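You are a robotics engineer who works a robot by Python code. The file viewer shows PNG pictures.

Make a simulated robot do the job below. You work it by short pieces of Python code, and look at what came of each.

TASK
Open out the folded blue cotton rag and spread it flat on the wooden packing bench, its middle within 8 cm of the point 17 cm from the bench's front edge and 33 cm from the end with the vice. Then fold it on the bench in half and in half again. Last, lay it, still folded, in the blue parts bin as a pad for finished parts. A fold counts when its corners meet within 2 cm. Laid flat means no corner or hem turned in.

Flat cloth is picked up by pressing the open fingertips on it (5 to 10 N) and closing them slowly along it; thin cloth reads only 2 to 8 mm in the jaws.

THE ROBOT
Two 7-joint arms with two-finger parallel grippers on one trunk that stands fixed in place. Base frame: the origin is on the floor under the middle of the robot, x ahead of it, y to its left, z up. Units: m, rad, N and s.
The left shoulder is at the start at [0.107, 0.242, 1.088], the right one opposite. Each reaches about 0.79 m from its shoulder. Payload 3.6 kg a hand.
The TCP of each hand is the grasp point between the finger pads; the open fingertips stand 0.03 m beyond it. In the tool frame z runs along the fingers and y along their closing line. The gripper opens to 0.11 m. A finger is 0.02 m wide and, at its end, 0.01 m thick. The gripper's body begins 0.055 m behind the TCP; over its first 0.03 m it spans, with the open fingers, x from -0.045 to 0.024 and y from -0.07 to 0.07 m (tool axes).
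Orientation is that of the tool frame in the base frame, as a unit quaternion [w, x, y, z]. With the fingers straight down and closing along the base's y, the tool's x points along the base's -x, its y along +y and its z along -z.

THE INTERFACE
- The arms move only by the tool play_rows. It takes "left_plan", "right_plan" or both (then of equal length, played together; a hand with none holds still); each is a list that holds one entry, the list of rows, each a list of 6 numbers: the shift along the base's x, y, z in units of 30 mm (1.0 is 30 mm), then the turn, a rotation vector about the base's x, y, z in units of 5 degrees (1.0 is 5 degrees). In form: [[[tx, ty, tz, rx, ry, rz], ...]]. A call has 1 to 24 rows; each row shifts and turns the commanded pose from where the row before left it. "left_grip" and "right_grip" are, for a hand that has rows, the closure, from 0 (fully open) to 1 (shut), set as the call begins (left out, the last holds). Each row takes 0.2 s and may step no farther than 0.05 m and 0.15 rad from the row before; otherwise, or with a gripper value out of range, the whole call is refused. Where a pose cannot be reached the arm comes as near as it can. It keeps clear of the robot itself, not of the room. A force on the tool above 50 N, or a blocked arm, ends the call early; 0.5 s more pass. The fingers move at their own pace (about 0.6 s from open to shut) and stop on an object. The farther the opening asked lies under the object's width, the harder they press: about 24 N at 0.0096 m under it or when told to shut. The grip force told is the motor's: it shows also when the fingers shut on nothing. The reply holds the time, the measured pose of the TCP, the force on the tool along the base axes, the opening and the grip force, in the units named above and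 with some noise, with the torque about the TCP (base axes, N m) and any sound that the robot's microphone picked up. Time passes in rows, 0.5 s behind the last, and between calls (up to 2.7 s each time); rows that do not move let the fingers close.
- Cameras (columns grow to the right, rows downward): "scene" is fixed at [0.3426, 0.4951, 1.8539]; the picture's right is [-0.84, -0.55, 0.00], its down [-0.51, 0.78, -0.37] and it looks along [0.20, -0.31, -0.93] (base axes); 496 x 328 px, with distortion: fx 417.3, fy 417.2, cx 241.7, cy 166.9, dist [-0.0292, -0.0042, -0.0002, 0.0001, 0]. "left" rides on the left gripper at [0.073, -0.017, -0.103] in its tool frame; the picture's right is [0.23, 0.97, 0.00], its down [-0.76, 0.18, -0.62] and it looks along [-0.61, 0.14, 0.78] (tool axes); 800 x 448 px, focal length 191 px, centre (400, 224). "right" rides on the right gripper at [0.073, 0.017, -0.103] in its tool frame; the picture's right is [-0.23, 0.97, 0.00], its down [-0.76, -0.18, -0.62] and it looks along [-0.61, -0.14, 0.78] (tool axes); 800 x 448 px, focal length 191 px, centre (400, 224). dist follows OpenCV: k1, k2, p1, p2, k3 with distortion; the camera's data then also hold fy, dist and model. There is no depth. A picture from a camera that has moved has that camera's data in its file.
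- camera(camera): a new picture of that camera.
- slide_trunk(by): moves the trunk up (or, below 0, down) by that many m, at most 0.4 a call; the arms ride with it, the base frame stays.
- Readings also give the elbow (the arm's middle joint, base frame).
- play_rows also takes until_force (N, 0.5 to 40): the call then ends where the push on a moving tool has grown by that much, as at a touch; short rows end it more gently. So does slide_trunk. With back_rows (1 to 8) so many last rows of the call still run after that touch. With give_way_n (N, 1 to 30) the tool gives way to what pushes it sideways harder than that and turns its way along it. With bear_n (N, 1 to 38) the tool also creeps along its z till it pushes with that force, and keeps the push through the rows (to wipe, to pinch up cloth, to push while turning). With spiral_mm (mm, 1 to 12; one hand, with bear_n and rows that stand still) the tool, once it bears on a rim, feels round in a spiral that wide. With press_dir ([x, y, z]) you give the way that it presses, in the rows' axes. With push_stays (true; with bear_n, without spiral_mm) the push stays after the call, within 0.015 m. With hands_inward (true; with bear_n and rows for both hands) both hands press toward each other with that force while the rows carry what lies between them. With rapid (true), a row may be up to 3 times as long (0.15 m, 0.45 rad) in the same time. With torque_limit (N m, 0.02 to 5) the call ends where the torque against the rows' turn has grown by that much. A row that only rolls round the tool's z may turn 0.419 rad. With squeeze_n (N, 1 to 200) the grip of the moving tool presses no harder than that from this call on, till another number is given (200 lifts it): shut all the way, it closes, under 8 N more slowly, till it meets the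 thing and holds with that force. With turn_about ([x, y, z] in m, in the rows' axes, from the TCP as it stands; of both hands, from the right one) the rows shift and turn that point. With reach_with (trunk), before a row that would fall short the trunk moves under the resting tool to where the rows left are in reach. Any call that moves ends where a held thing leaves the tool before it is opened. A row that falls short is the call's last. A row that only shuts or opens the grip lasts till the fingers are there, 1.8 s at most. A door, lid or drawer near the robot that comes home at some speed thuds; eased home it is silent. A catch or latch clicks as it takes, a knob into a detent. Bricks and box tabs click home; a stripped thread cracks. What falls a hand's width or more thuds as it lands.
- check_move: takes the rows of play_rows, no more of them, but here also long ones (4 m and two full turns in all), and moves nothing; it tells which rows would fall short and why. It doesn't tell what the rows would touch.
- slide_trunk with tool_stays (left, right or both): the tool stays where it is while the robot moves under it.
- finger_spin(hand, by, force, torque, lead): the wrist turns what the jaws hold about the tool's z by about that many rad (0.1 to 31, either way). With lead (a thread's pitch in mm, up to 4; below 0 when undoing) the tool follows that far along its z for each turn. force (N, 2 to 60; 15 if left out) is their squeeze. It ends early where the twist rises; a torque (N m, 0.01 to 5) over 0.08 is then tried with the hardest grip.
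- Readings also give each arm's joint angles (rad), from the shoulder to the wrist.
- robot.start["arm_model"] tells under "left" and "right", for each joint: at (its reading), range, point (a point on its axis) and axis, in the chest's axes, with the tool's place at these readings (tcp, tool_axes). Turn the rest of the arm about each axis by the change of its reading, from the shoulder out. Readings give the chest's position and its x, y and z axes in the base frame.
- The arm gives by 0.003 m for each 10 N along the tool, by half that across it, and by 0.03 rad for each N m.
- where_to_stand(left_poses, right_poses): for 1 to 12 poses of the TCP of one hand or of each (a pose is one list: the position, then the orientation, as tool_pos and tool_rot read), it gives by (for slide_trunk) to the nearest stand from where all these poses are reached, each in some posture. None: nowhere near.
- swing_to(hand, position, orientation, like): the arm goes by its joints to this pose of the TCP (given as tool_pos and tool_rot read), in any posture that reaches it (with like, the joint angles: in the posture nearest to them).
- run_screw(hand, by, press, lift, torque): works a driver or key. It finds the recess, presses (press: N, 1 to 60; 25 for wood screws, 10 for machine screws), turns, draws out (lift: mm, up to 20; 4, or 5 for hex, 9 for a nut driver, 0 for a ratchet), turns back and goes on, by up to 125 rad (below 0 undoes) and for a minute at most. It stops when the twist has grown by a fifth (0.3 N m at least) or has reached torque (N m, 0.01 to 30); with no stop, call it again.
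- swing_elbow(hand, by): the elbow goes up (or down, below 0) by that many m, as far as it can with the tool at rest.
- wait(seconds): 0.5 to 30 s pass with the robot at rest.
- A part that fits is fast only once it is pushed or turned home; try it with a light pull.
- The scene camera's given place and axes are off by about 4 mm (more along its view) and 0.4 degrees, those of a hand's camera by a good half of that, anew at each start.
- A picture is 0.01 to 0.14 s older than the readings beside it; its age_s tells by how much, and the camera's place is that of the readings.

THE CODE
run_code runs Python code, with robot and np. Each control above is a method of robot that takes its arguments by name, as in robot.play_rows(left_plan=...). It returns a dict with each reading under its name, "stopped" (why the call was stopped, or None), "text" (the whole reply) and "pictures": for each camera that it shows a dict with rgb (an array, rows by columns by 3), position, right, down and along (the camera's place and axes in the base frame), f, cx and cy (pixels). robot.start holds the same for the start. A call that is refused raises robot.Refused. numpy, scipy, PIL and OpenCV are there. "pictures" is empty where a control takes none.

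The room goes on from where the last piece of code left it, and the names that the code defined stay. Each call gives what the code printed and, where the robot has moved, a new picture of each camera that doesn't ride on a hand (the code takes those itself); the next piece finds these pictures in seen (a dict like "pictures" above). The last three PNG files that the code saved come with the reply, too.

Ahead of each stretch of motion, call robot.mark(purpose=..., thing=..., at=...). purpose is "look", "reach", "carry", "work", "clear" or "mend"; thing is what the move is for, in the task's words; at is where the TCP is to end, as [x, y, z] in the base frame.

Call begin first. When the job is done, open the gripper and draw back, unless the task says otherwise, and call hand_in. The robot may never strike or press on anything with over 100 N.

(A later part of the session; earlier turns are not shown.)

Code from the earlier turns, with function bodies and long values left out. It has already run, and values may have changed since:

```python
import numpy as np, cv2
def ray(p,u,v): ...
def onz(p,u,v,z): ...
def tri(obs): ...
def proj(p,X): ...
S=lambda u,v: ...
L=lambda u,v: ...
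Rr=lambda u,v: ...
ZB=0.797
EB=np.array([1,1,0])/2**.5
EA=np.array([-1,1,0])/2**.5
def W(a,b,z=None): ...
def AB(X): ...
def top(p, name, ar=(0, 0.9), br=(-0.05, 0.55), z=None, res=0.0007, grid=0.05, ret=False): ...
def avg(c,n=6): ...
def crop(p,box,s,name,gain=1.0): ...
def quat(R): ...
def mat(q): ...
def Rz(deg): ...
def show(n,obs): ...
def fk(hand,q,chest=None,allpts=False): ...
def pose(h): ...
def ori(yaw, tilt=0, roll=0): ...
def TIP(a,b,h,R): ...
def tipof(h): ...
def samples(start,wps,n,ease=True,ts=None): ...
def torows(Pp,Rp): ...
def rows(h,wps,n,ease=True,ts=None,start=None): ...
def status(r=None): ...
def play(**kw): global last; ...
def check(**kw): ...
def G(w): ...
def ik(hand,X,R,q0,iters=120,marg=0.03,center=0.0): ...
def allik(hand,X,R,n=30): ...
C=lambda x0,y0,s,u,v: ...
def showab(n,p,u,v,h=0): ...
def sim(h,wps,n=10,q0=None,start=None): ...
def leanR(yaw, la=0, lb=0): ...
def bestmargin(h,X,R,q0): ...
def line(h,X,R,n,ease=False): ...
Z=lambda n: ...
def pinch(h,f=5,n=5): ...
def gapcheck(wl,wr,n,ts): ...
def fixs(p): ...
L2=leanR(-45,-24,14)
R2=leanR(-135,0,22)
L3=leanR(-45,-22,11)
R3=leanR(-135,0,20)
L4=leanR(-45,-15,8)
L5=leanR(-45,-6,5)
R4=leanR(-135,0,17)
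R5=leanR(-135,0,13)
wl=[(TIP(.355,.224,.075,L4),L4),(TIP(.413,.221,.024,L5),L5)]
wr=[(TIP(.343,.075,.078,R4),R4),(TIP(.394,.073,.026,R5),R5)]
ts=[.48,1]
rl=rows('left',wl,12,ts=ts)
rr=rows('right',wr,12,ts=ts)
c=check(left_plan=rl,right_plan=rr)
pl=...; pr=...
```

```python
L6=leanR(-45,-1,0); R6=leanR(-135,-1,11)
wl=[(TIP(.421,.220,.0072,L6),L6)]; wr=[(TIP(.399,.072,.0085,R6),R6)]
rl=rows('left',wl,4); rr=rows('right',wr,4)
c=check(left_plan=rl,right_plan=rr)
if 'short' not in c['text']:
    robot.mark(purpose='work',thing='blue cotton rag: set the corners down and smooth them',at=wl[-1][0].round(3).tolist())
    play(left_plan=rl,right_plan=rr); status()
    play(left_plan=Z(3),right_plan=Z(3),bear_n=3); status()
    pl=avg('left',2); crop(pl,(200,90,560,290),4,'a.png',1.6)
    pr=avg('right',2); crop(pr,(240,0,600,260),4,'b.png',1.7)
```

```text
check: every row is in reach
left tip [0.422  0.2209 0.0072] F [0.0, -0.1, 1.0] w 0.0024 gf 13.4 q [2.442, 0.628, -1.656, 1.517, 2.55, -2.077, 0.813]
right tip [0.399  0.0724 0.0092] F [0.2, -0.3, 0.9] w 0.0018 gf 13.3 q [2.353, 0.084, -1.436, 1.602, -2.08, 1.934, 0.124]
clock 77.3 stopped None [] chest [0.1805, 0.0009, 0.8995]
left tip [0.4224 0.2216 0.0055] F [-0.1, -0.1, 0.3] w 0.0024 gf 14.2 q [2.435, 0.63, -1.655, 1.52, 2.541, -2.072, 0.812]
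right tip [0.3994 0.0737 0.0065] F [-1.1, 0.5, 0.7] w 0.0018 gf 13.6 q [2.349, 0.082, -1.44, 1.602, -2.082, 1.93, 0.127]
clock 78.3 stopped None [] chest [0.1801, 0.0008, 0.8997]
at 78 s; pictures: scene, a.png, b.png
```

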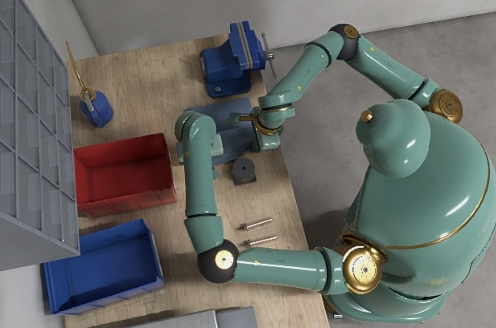

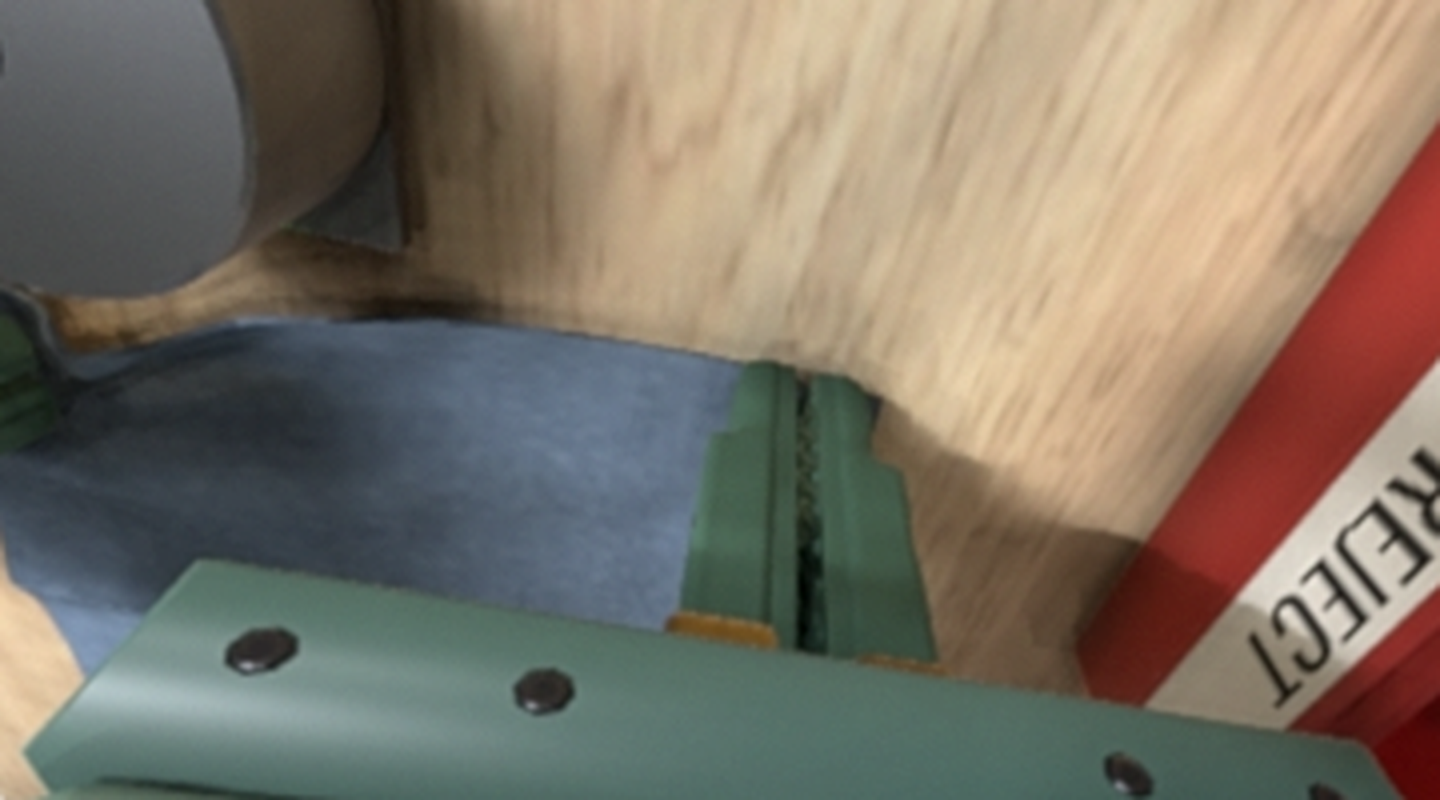

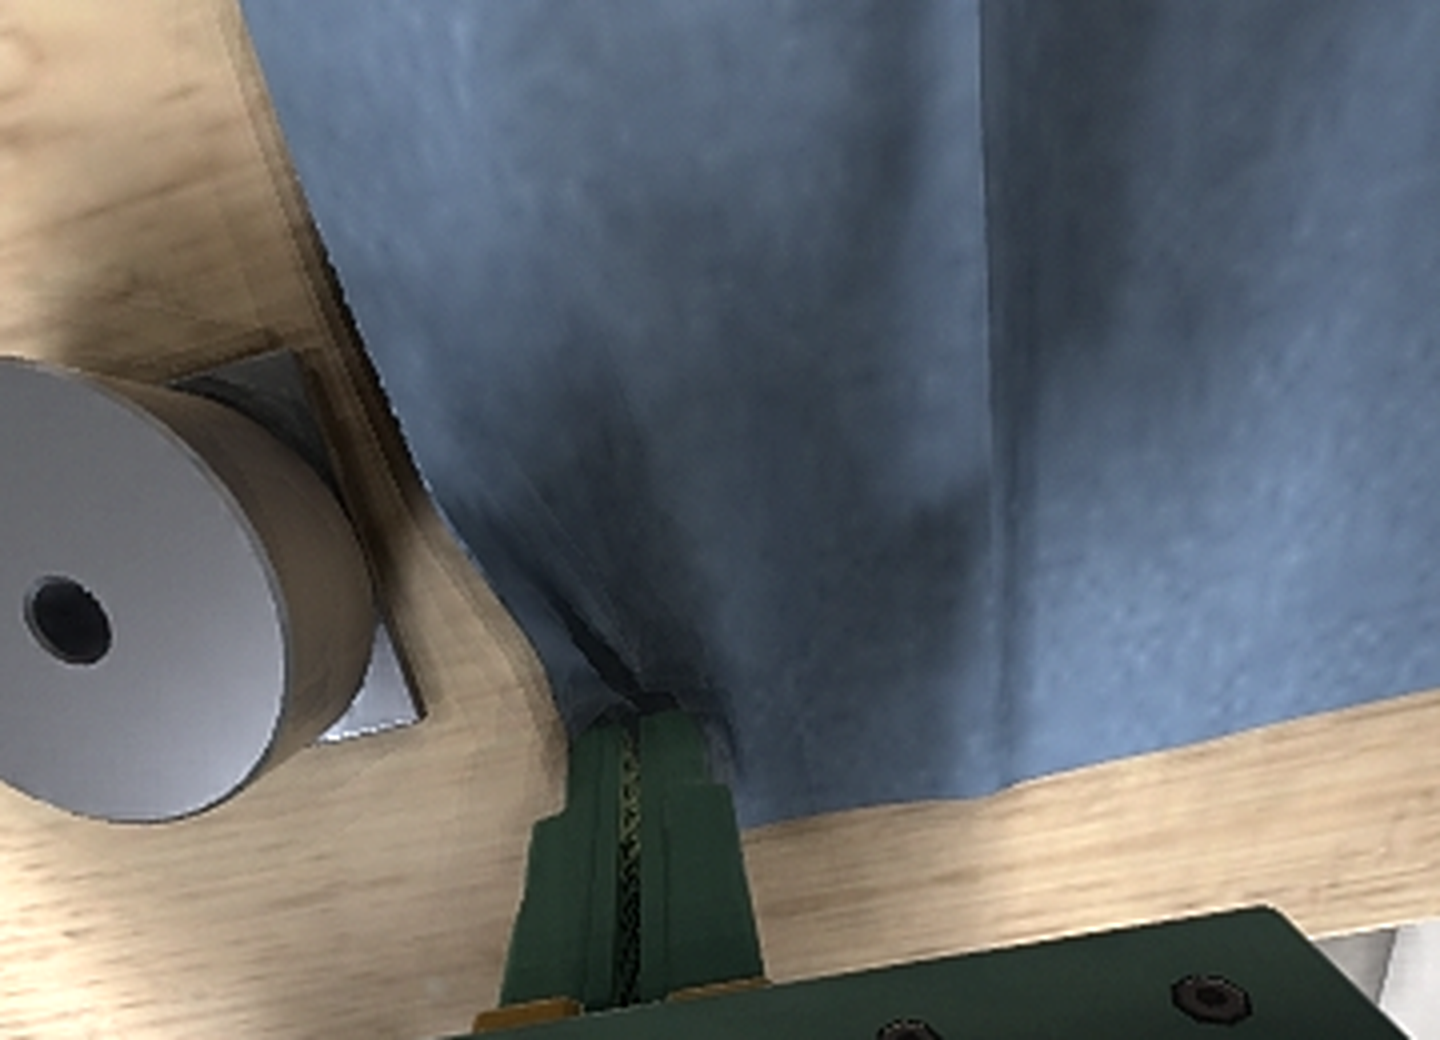

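```python
def sh(a=0,b=0,z=0,n=1): return [list(((a*EA+b*EB+np.array([0,0,z]))/0.03/n).round(4))+[0,0,0]]*n
play(left_plan=Z(1)+sh(b=.006,n=2),right_plan=Z(1)+sh(a=.008,n=2),bear_n=3,left_grip=G(0.022),right_grip=G(0.022)); status()
L7=leanR(-45,-10,4); R7=leanR(-135,-2,16)
wl=[(TIP(.423,.227,.03,leanR(-45,-3,1)),leanR(-45,-3,1)),(TIP(.44,.225,.06,L7),L7)]
wr=[(TIP(.407,.072,.03,R6),R6),(TIP(.405,.06,.06,R7),R7)]
robot.mark(purpose='clear',thing='blue cotton rag, spread flat',at=wl[-1][0].round(3).tolist())
play(left_plan=rows('left',wl,6),right_plan=rows('right',wr,6)); status()
pl=avg('left',4); pr=avg('right',4); ps=fixs(avg('scene',6))
top(pl,'a.png',ar=(.18,.50),br=(0.0,.32),z=ZB+.004,res=0.00035,grid=0.02)
top(pr,'b.png',ar=(.18,.50),br=(0.0,.32),z=ZB+.004,res=0.00035,grid=0.02)
top(ps,'c.png',ar=(.18,.50),br=(0.0,.32),z=ZB+.004,res=0.00035,grid=0.02)
```

```text
left tip [0.4213 0.2265 0.006 ] F [-0.4, -0.3, 2.2] w 0.0216 gf 0.1 q [2.429, 0.63, -1.655, 1.501, 2.541, -2.077, 0.796]
right tip [0.4073 0.072  0.0063] F [0.4, -0.4, 1.8] w 0.0218 gf 0.0 q [2.349, 0.066, -1.438, 1.604, -2.084, 1.93, 0.143]
clock 79.5 stopped None [] chest [0.1801, 0.0008, 0.8996]
left tip [0.4412 0.2259 0.0589] F [-1.0, -0.5, -0.1] w 0.0221 gf 0.0 q [2.522, 0.759, -1.581, 1.669, 2.492, -2.032, 0.829]
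right tip [0.4052 0.0603 0.0593] F [-0.3, 0.0, -0.3] w 0.0218 gf 0.2 q [2.442, 0.122, -1.368, 1.669, -2.066, 1.957, 0.169]
clock 81.2 stopped None [] chest [0.1805, 0.0009, 0.8995]
at 81 s; pictures: scene, a.png, b.png, c.png
```

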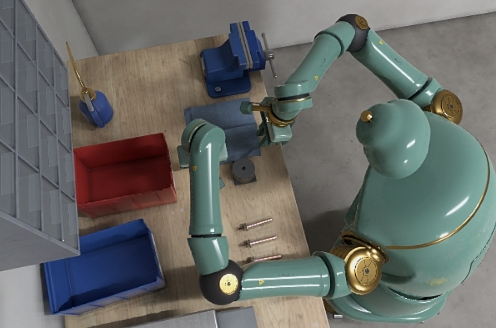

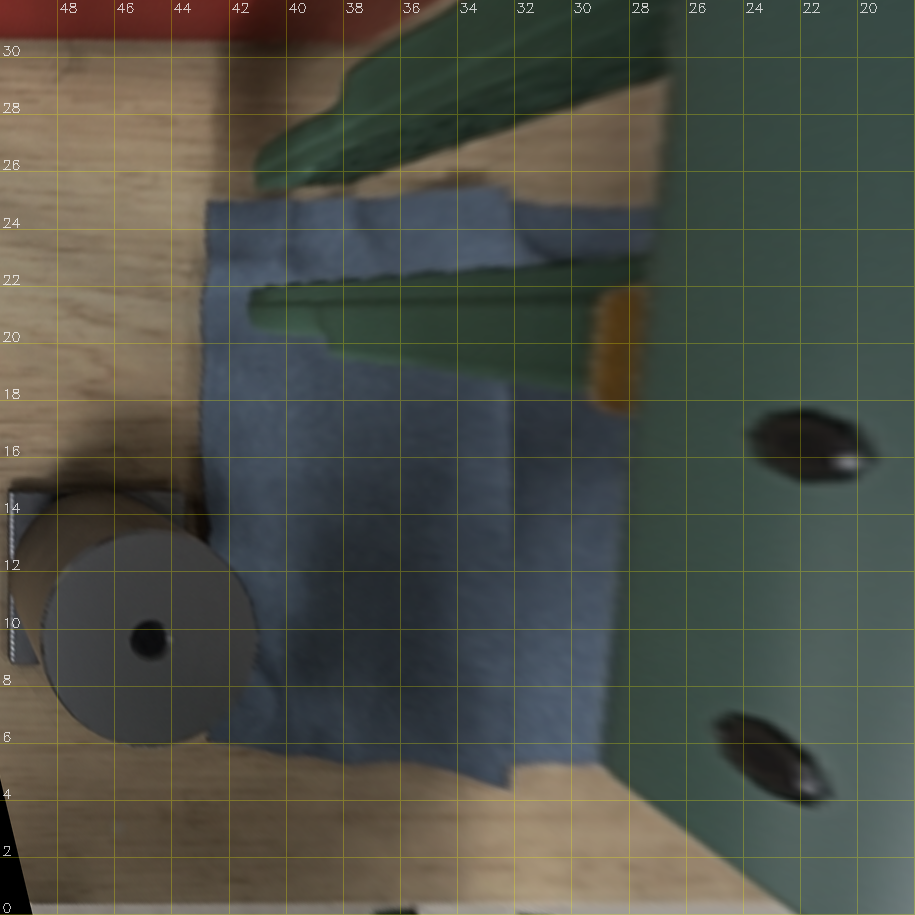

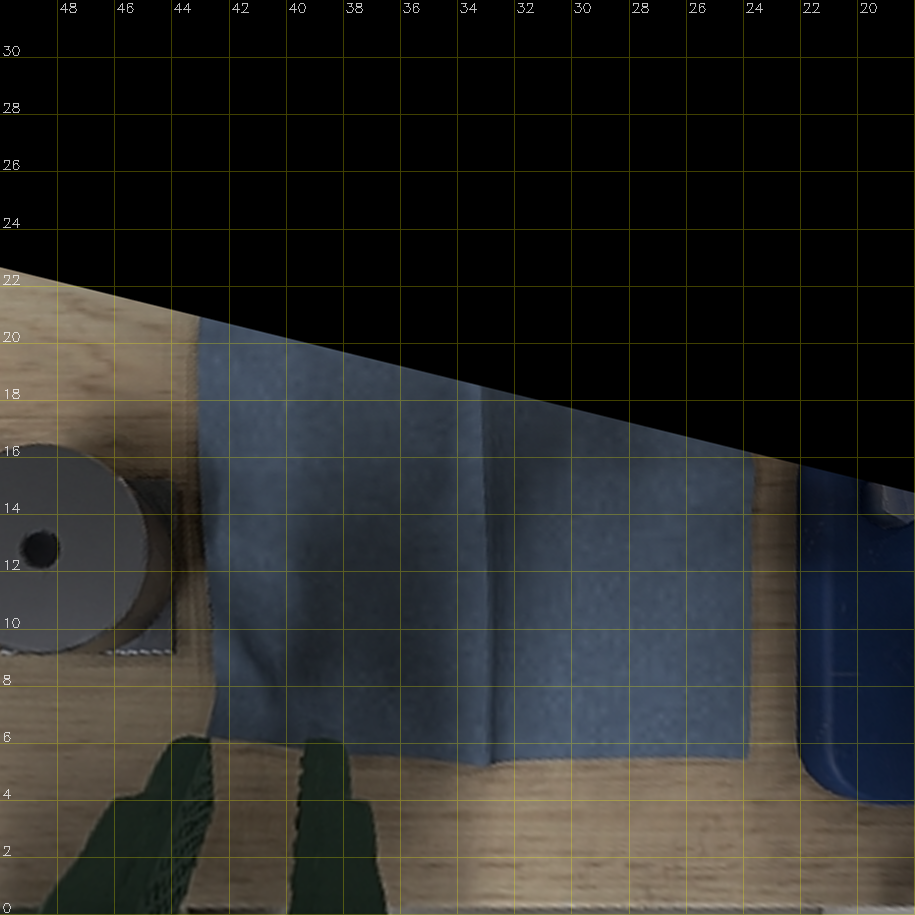

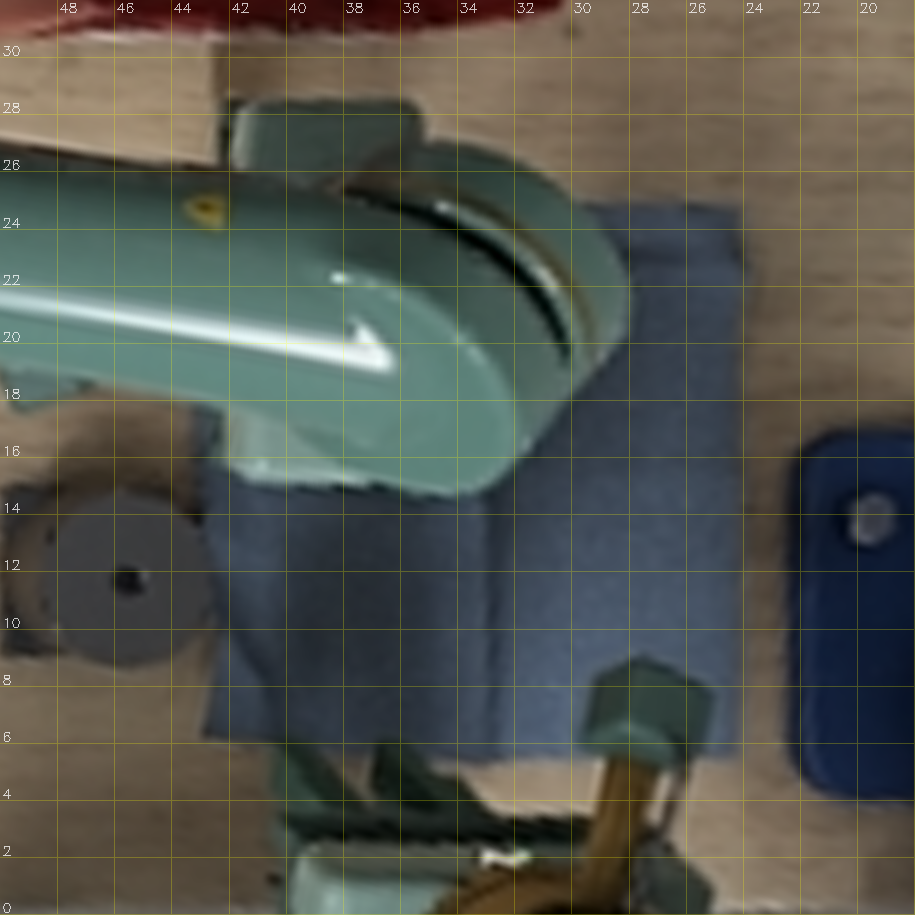

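```python
pl=avg('left',8); pr=avg('right',8); ps=fixs(avg('scene',10))
crop(pl,(170,100,470,290),5,'a.png',1.9)
crop(pr,(280,0,600,220),5,'b.png',1.9)
crop(ps,(175,88,275,178),12,'c.png',1.6)
print(AB(pl['position']),pl['position'][2]-ZB,AB(pr['position']),pr['position'][2]-ZB)
```

```text
[0.5364112  0.20011122] 0.17510000000000003 [0.39378777 0.0927017 ] 0.20810000000000028
at 81 s; pictures: a.png, b.png, c.png
```

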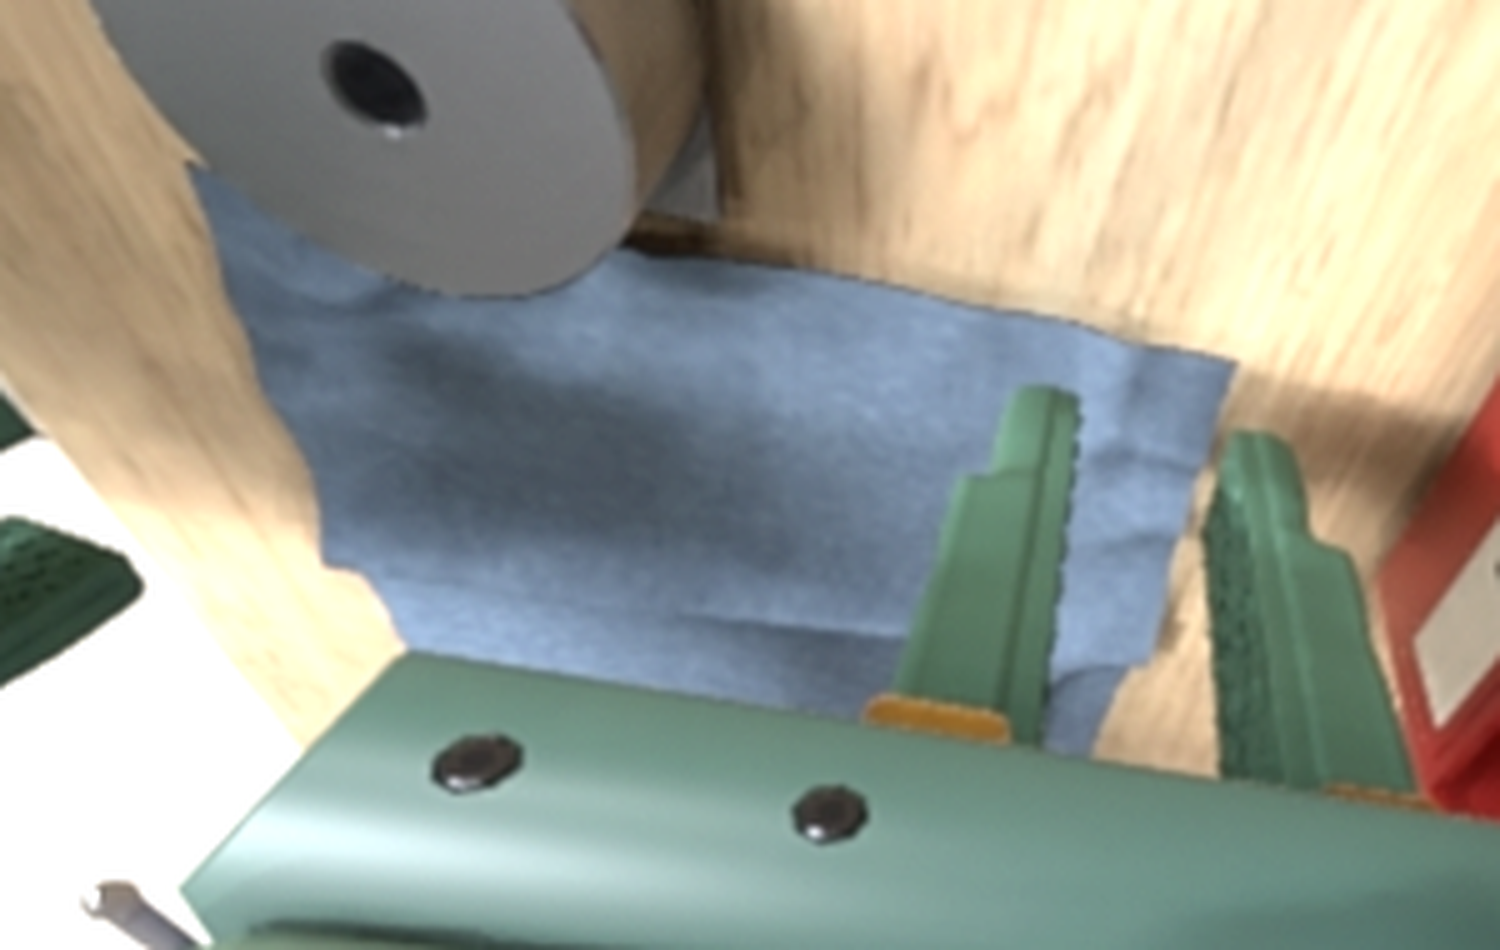

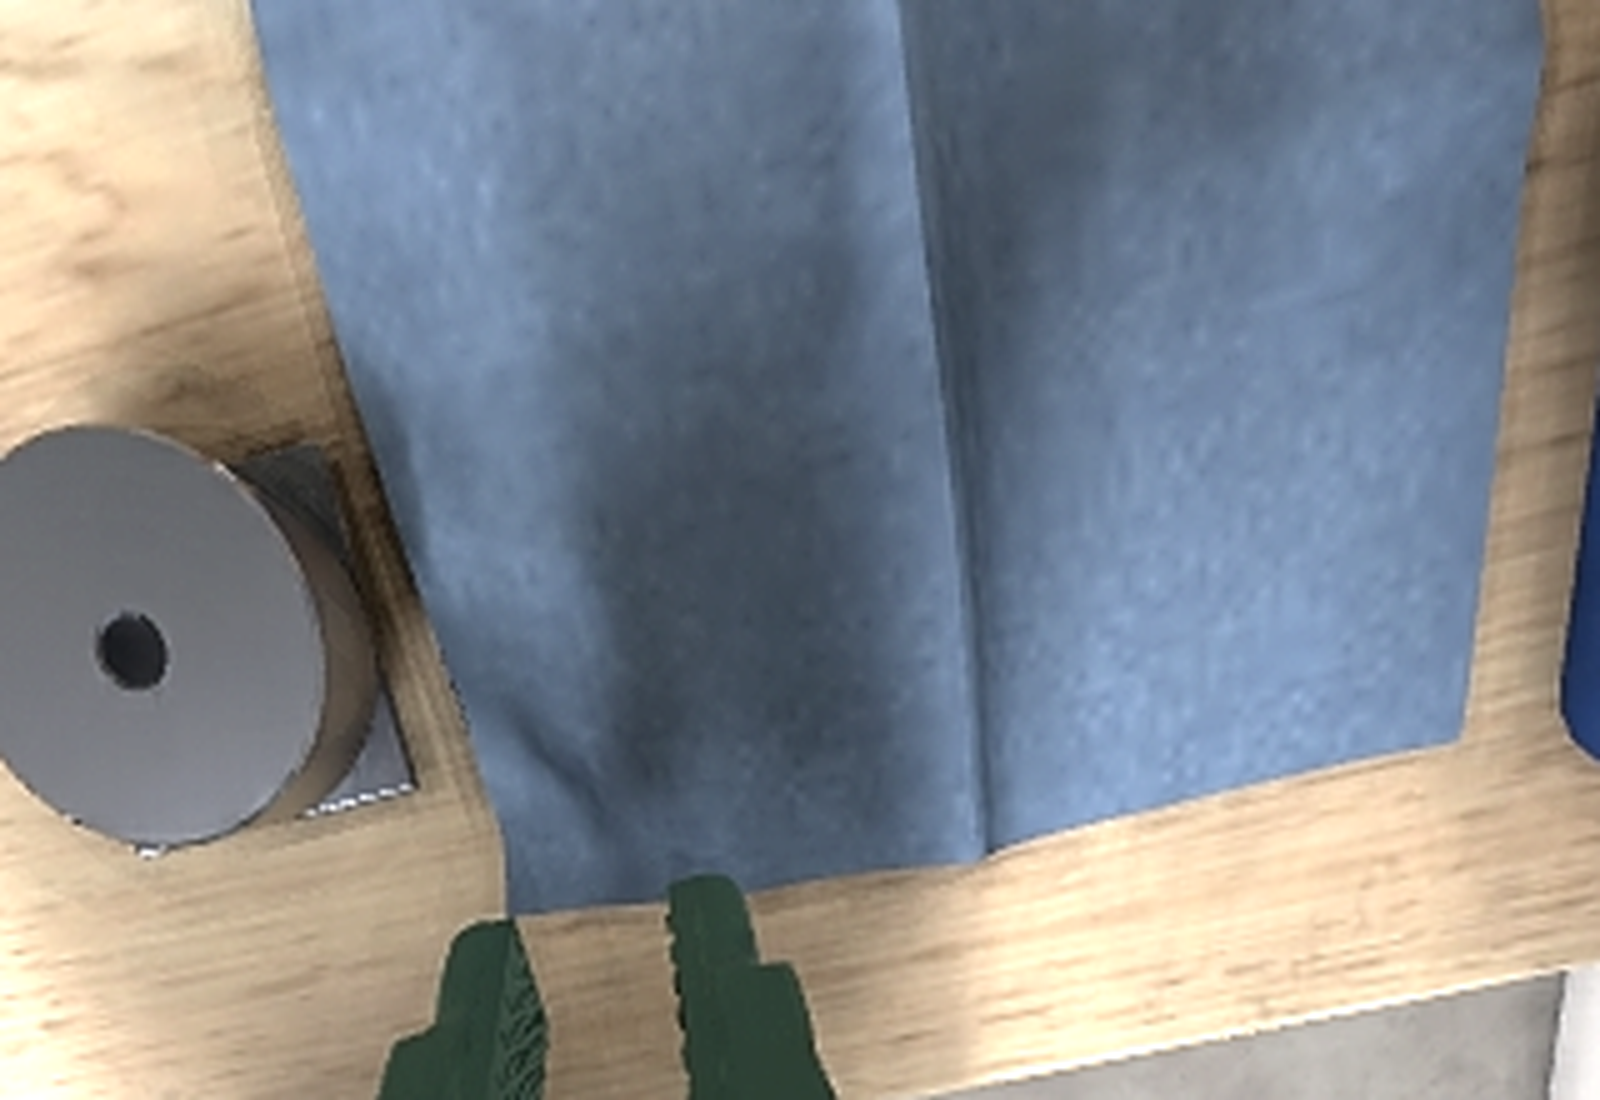

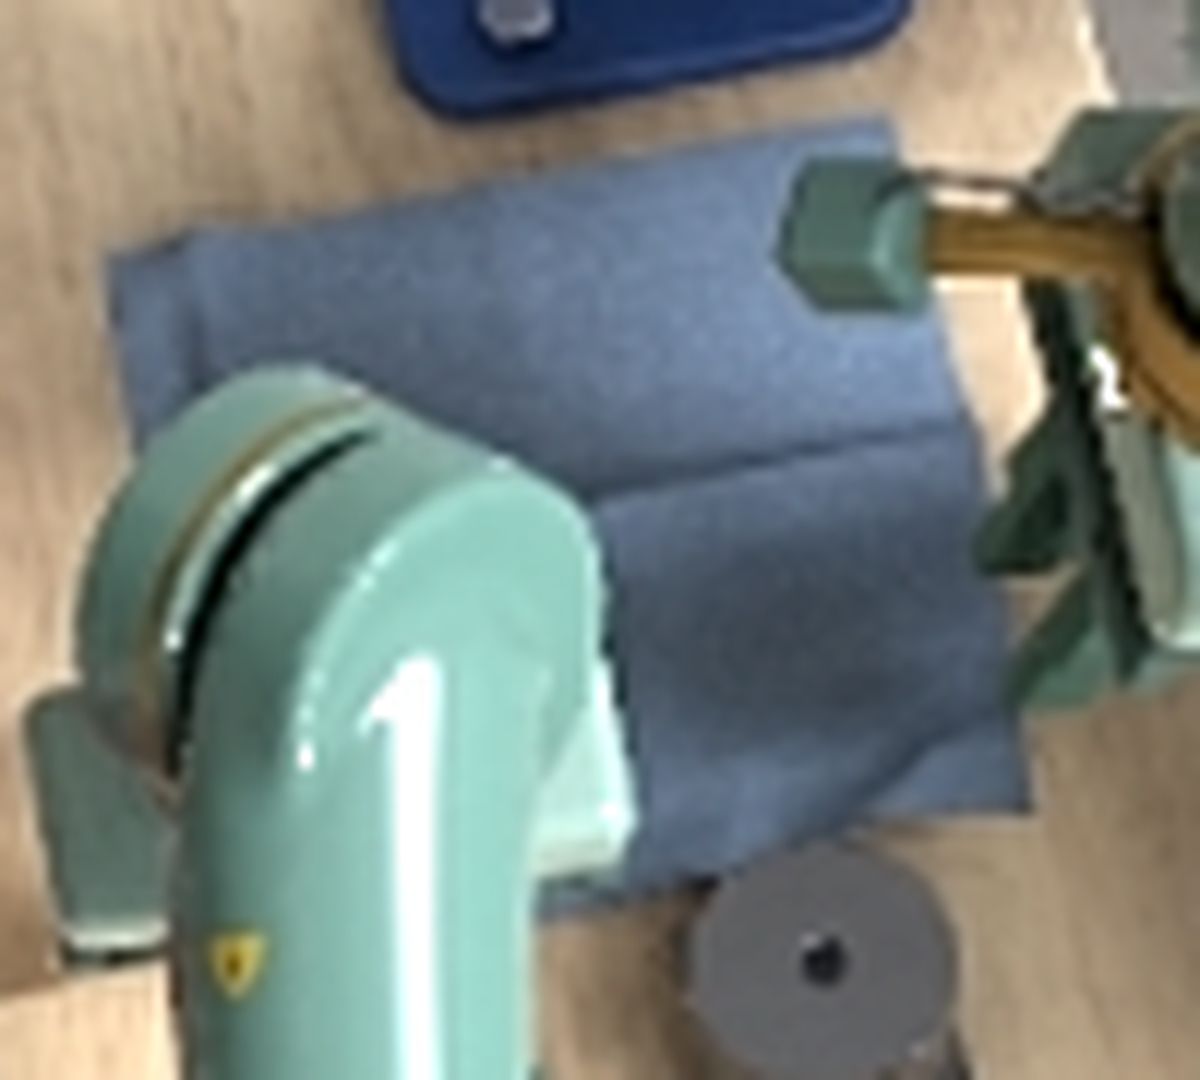

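```python
cl=lambda u,v:(pl,*C(170,100,5,u,v)); cr=lambda u,v:(pr,*C(280,0,5,u,v)); cs=lambda u,v:(ps,*C(175,88,12,u,v))
show('crease near end',[cl(325,563),cr(980,860)])
show('crease near end+scene',[cl(325,563),cr(980,860),cs(975,425)])
show('near-left corner',[cl(187,162),cr(510,915),cs(1030,808)])
show('near-right corner',[cr(1460,740),cs(888,120)])
showab('near-right',*cr(1460,740),0.004); showab('far-right',*cs(105,260),0.004); showab('far-left',*cl(1237,363),0.004)
for h in (.008,.012,.016,.02): showab('crease far end h=%.3f'%h,*cl(1148,663),h)
for h in (.008,.012): showab('crease mid (right cam) h=%.3f'%h,*cr(897,0),h); showab('crease mid (left cam)',*cl(850,632),h)
showab('far edge either side',*cl(1170,565),0.005); showab('far edge',*cl(1095,745),0.005)
```

```text
crease near end [0.599 0.011 0.809] ab [0.333 0.053] h 0.012 [0.001, 0.001]
crease near end+scene [0.599 0.012 0.81 ] ab [0.333 0.054] h 0.013 [0.0012, 0.001, 0.0009]
near-left corner [0.538 0.085 0.801] ab [0.428 0.062] h 0.004 [0.0008, 0.0007, 0.0005]
near-right corner [ 0.654 -0.034  0.832] ab [0.262 0.06 ] h 0.035 [0.0001, 0.0001]
near-right [0.2383 0.0545]
far-right [0.2426 0.2475]
far-left [0.4274 0.2498]
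crease far end h=0.008 [0.329  0.2536]
crease far end h=0.012 [0.3339 0.2523]
crease far end h=0.016 [0.3389 0.251 ]
crease far end h=0.020 [0.3439 0.2497]
crease mid (right cam) h=0.008 [0.3332 0.1833]
crease mid (left cam) [0.3265 0.1717]
crease mid (right cam) h=0.012 [0.3344 0.1815]
crease mid (left cam) [0.3316 0.1723]
far edge either side [0.3662 0.2507]
far edge [0.2801 0.2476]
at 81 s; pictures: none, as the robot has not moved
```

```python
LC=leanR(-135,0,12); RC=leanR(-135,0,14); Lm=leanR(-105,-4,10)
wl=[(TIP(.37,.232,.055,Lm),Lm),(TIP(.334,.234,.022,LC),LC)]
wr=[(TIP(.36,.068,.045,RC),RC),(TIP(.333,.074,.022,RC),RC)]
rl=rows('left',wl,16); rr=rows('right',wr,10)+Z(6)
print(np.linalg.norm(np.array(rl)[:,3:],axis=1).max()*np.radians(5))
c=check(left_plan=rl,right_plan=rr)
if 'short' not in c['text']:
    robot.mark(purpose='reach',thing='blue cotton rag, middle crease',at=TIP(.334,.234,.007,LC).round(3).tolist())
    play(left_plan=rl,right_plan=rr); status()
    pl=avg('left',3); pr=avg('right',3)
    crop(pl,(230,40,590,280),4,'a.png',1.7); crop(pr,(230,0,590,260),4,'b.png',1.7)
    top(pl,'c.png',ar=(.18,.50),br=(0.1,.32),z=ZB+.004,res=0.0003,grid=0.02)
```

```text
0.13381972472931045
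check: every row is in reach
left tip [0.333  0.2344 0.0213] F [0.3, -0.4, 0.2] w 0.0221 gf 0.1 q [2.279, 0.295, -1.342, 1.175, 2.351, -2.457, -0.565]
right tip [0.3343 0.0743 0.0215] F [-0.5, -0.2, -0.3] w 0.0218 gf 0.0 q [2.374, 0.223, -1.422, 1.58, -2.063, 1.911, -0.01]
clock 85.0 stopped None [] chest [0.1832, -0.0001, 0.8915]
at 85 s; pictures: scene, a.png, b.png, c.png
```

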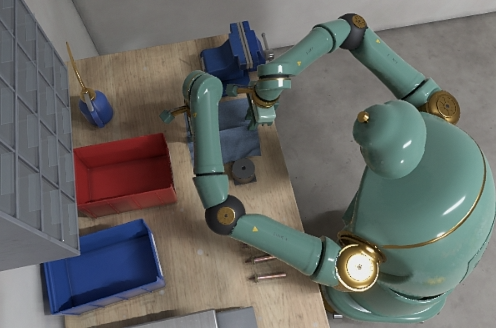

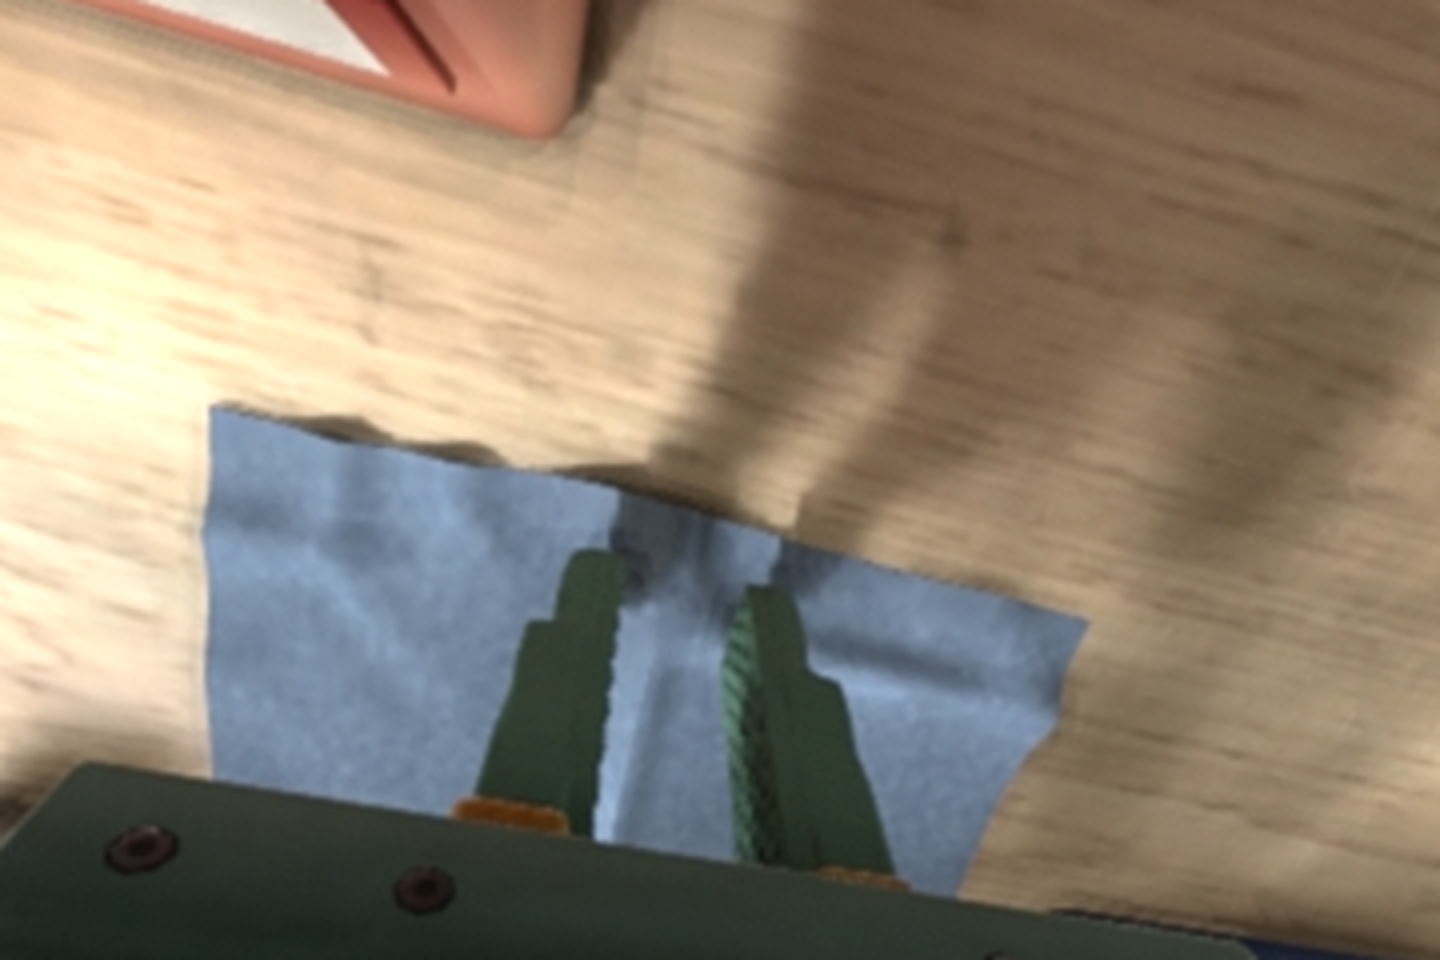

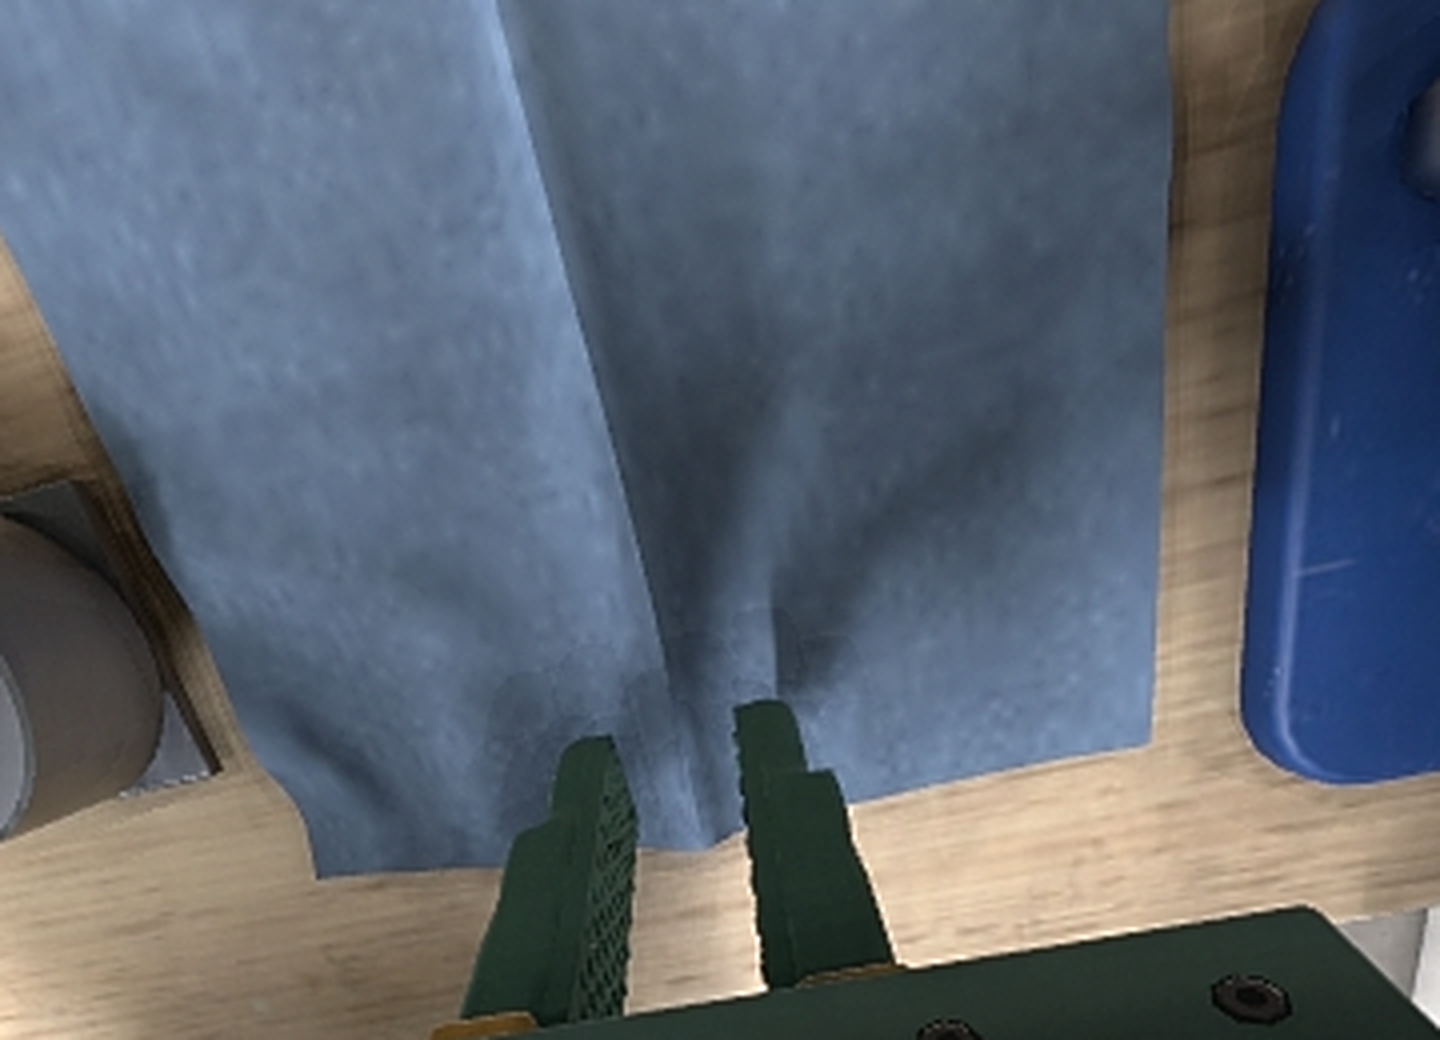

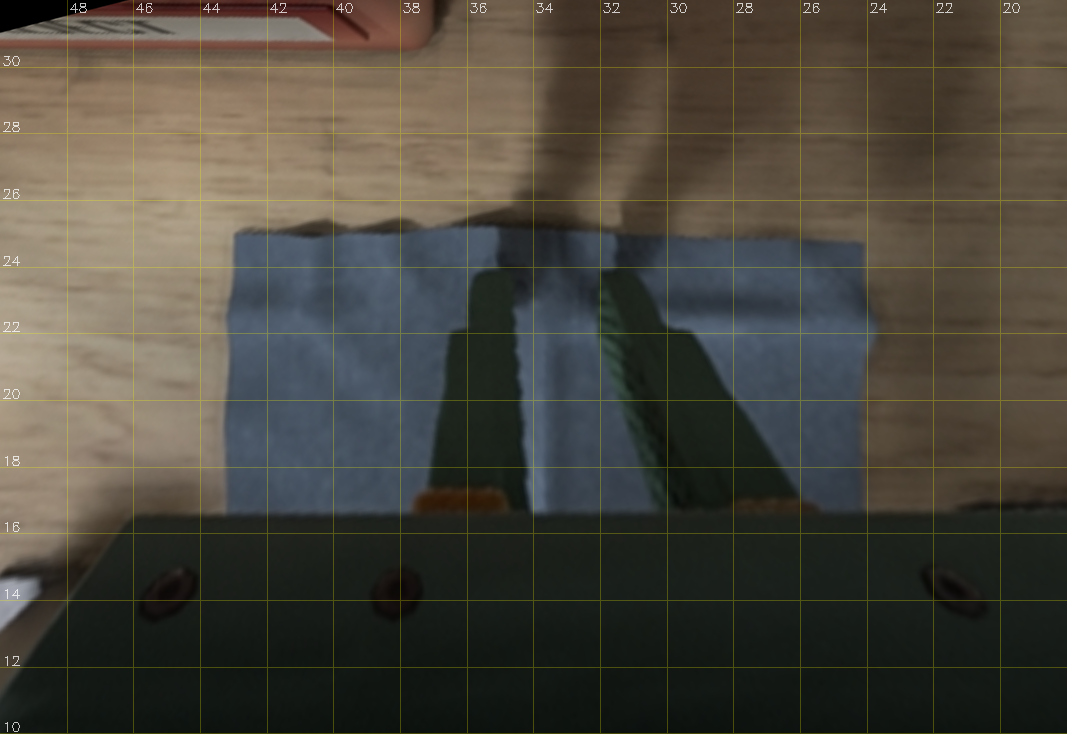

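```python
robot.mark(purpose='work',thing='blue cotton rag: smooth the crease',at=TIP(.334,.234,.0065,LC).round(3).tolist())
play(left_plan=rows('left',[(TIP(.334,.235,.0062,LC),LC)],4),right_plan=rows('right',[(TIP(.333,.074,.0066,RC),RC)],4)); status()
play(left_plan=Z(3),right_plan=Z(3),bear_n=3); status()
play(left_plan=Z(1)+sh(a=-.001,b=.002,n=1)+Z(1),right_plan=Z(1)+sh(a=-.001,b=-.002,n=1)+Z(1),bear_n=3,left_grip=G(0.036),right_grip=G(0.036)); status()
robot.mark(purpose='clear',thing='blue cotton rag, spread flat',at=TIP(.333,.236,.035,LC).round(3).tolist())
play(left_plan=rows('left',[(TIP(.333,.236,.035,LC),LC)],4),right_plan=rows('right',[(TIP(.332,.073,.035,RC),RC)],4)); status()
pl=avg('left',4); pr=avg('right',4); ps=fixs(avg('scene',6))
top(pl,'a.png',ar=(.18,.50),br=(0.1,.32),z=ZB+.004,res=0.0003,grid=0.02)
top(pr,'b.png',ar=(.18,.50),br=(0.0,.22),z=ZB+.004,res=0.0003,grid=0.02)
top(ps,'c.png',ar=(.18,.50),br=(0.0,.32),z=ZB+.004,res=0.00035,grid=0.02)
```

```text
left tip [0.3344 0.233  0.0053] F [-0.6, -0.5, 1.6] w 0.0221 gf 0.4 q [2.244, 0.309, -1.332, 1.208, 2.313, -2.435, -0.576]
right tip [0.3323 0.0745 0.0079] F [0.3, -0.2, 0.3] w 0.0218 gf 0.0 q [2.34, 0.234, -1.429, 1.597, -2.073, 1.883, 0.003]
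clock 86.3 stopped None [] chest [0.1831, -0.0001, 0.8915]
left tip [0.3346 0.2326 0.0052] F [0.9, 1.3, 3.6] w 0.0221 gf 0.0 q [2.243, 0.307, -1.333, 1.208, 2.311, -2.435, -0.576]
right tip [0.3309 0.0742 0.0071] F [-1.5, -0.3, 4.5] w 0.0218 gf 0.1 q [2.339, 0.234, -1.429, 1.597, -2.075, 1.881, 0.005]
clock 87.4 stopped None [] chest [0.1827, -0.0001, 0.8917]
left tip [0.3345 0.236  0.0059] F [-0.8, -0.1, 2.6] w 0.036 gf 0.1 q [2.243, 0.305, -1.332, 1.196, 2.311, -2.436, -0.583]
right tip [0.3309 0.0724 0.0077] F [1.1, 1.6, 3.9] w 0.0355 gf 0.0 q [2.339, 0.241, -1.428, 1.607, -2.075, 1.88, 0.009]
clock 88.5 stopped None [] chest [0.1828, 0.0, 0.8916]
left tip [0.3334 0.2371 0.0347] F [-0.4, -0.4, 0.5] w 0.036 gf 0.0 q [2.314, 0.278, -1.353, 1.124, 2.384, -2.477, -0.579]
right tip [0.3315 0.0734 0.0337] F [0.3, 0.4, -0.1] w 0.0358 gf 0.0 q [2.4, 0.218, -1.424, 1.548, -2.04, 1.93, -0.04]
clock 89.9 stopped None [] chest [0.1833, -0.0001, 0.8914]
at 90 s; pictures: scene, a.png, b.png, c.png
```

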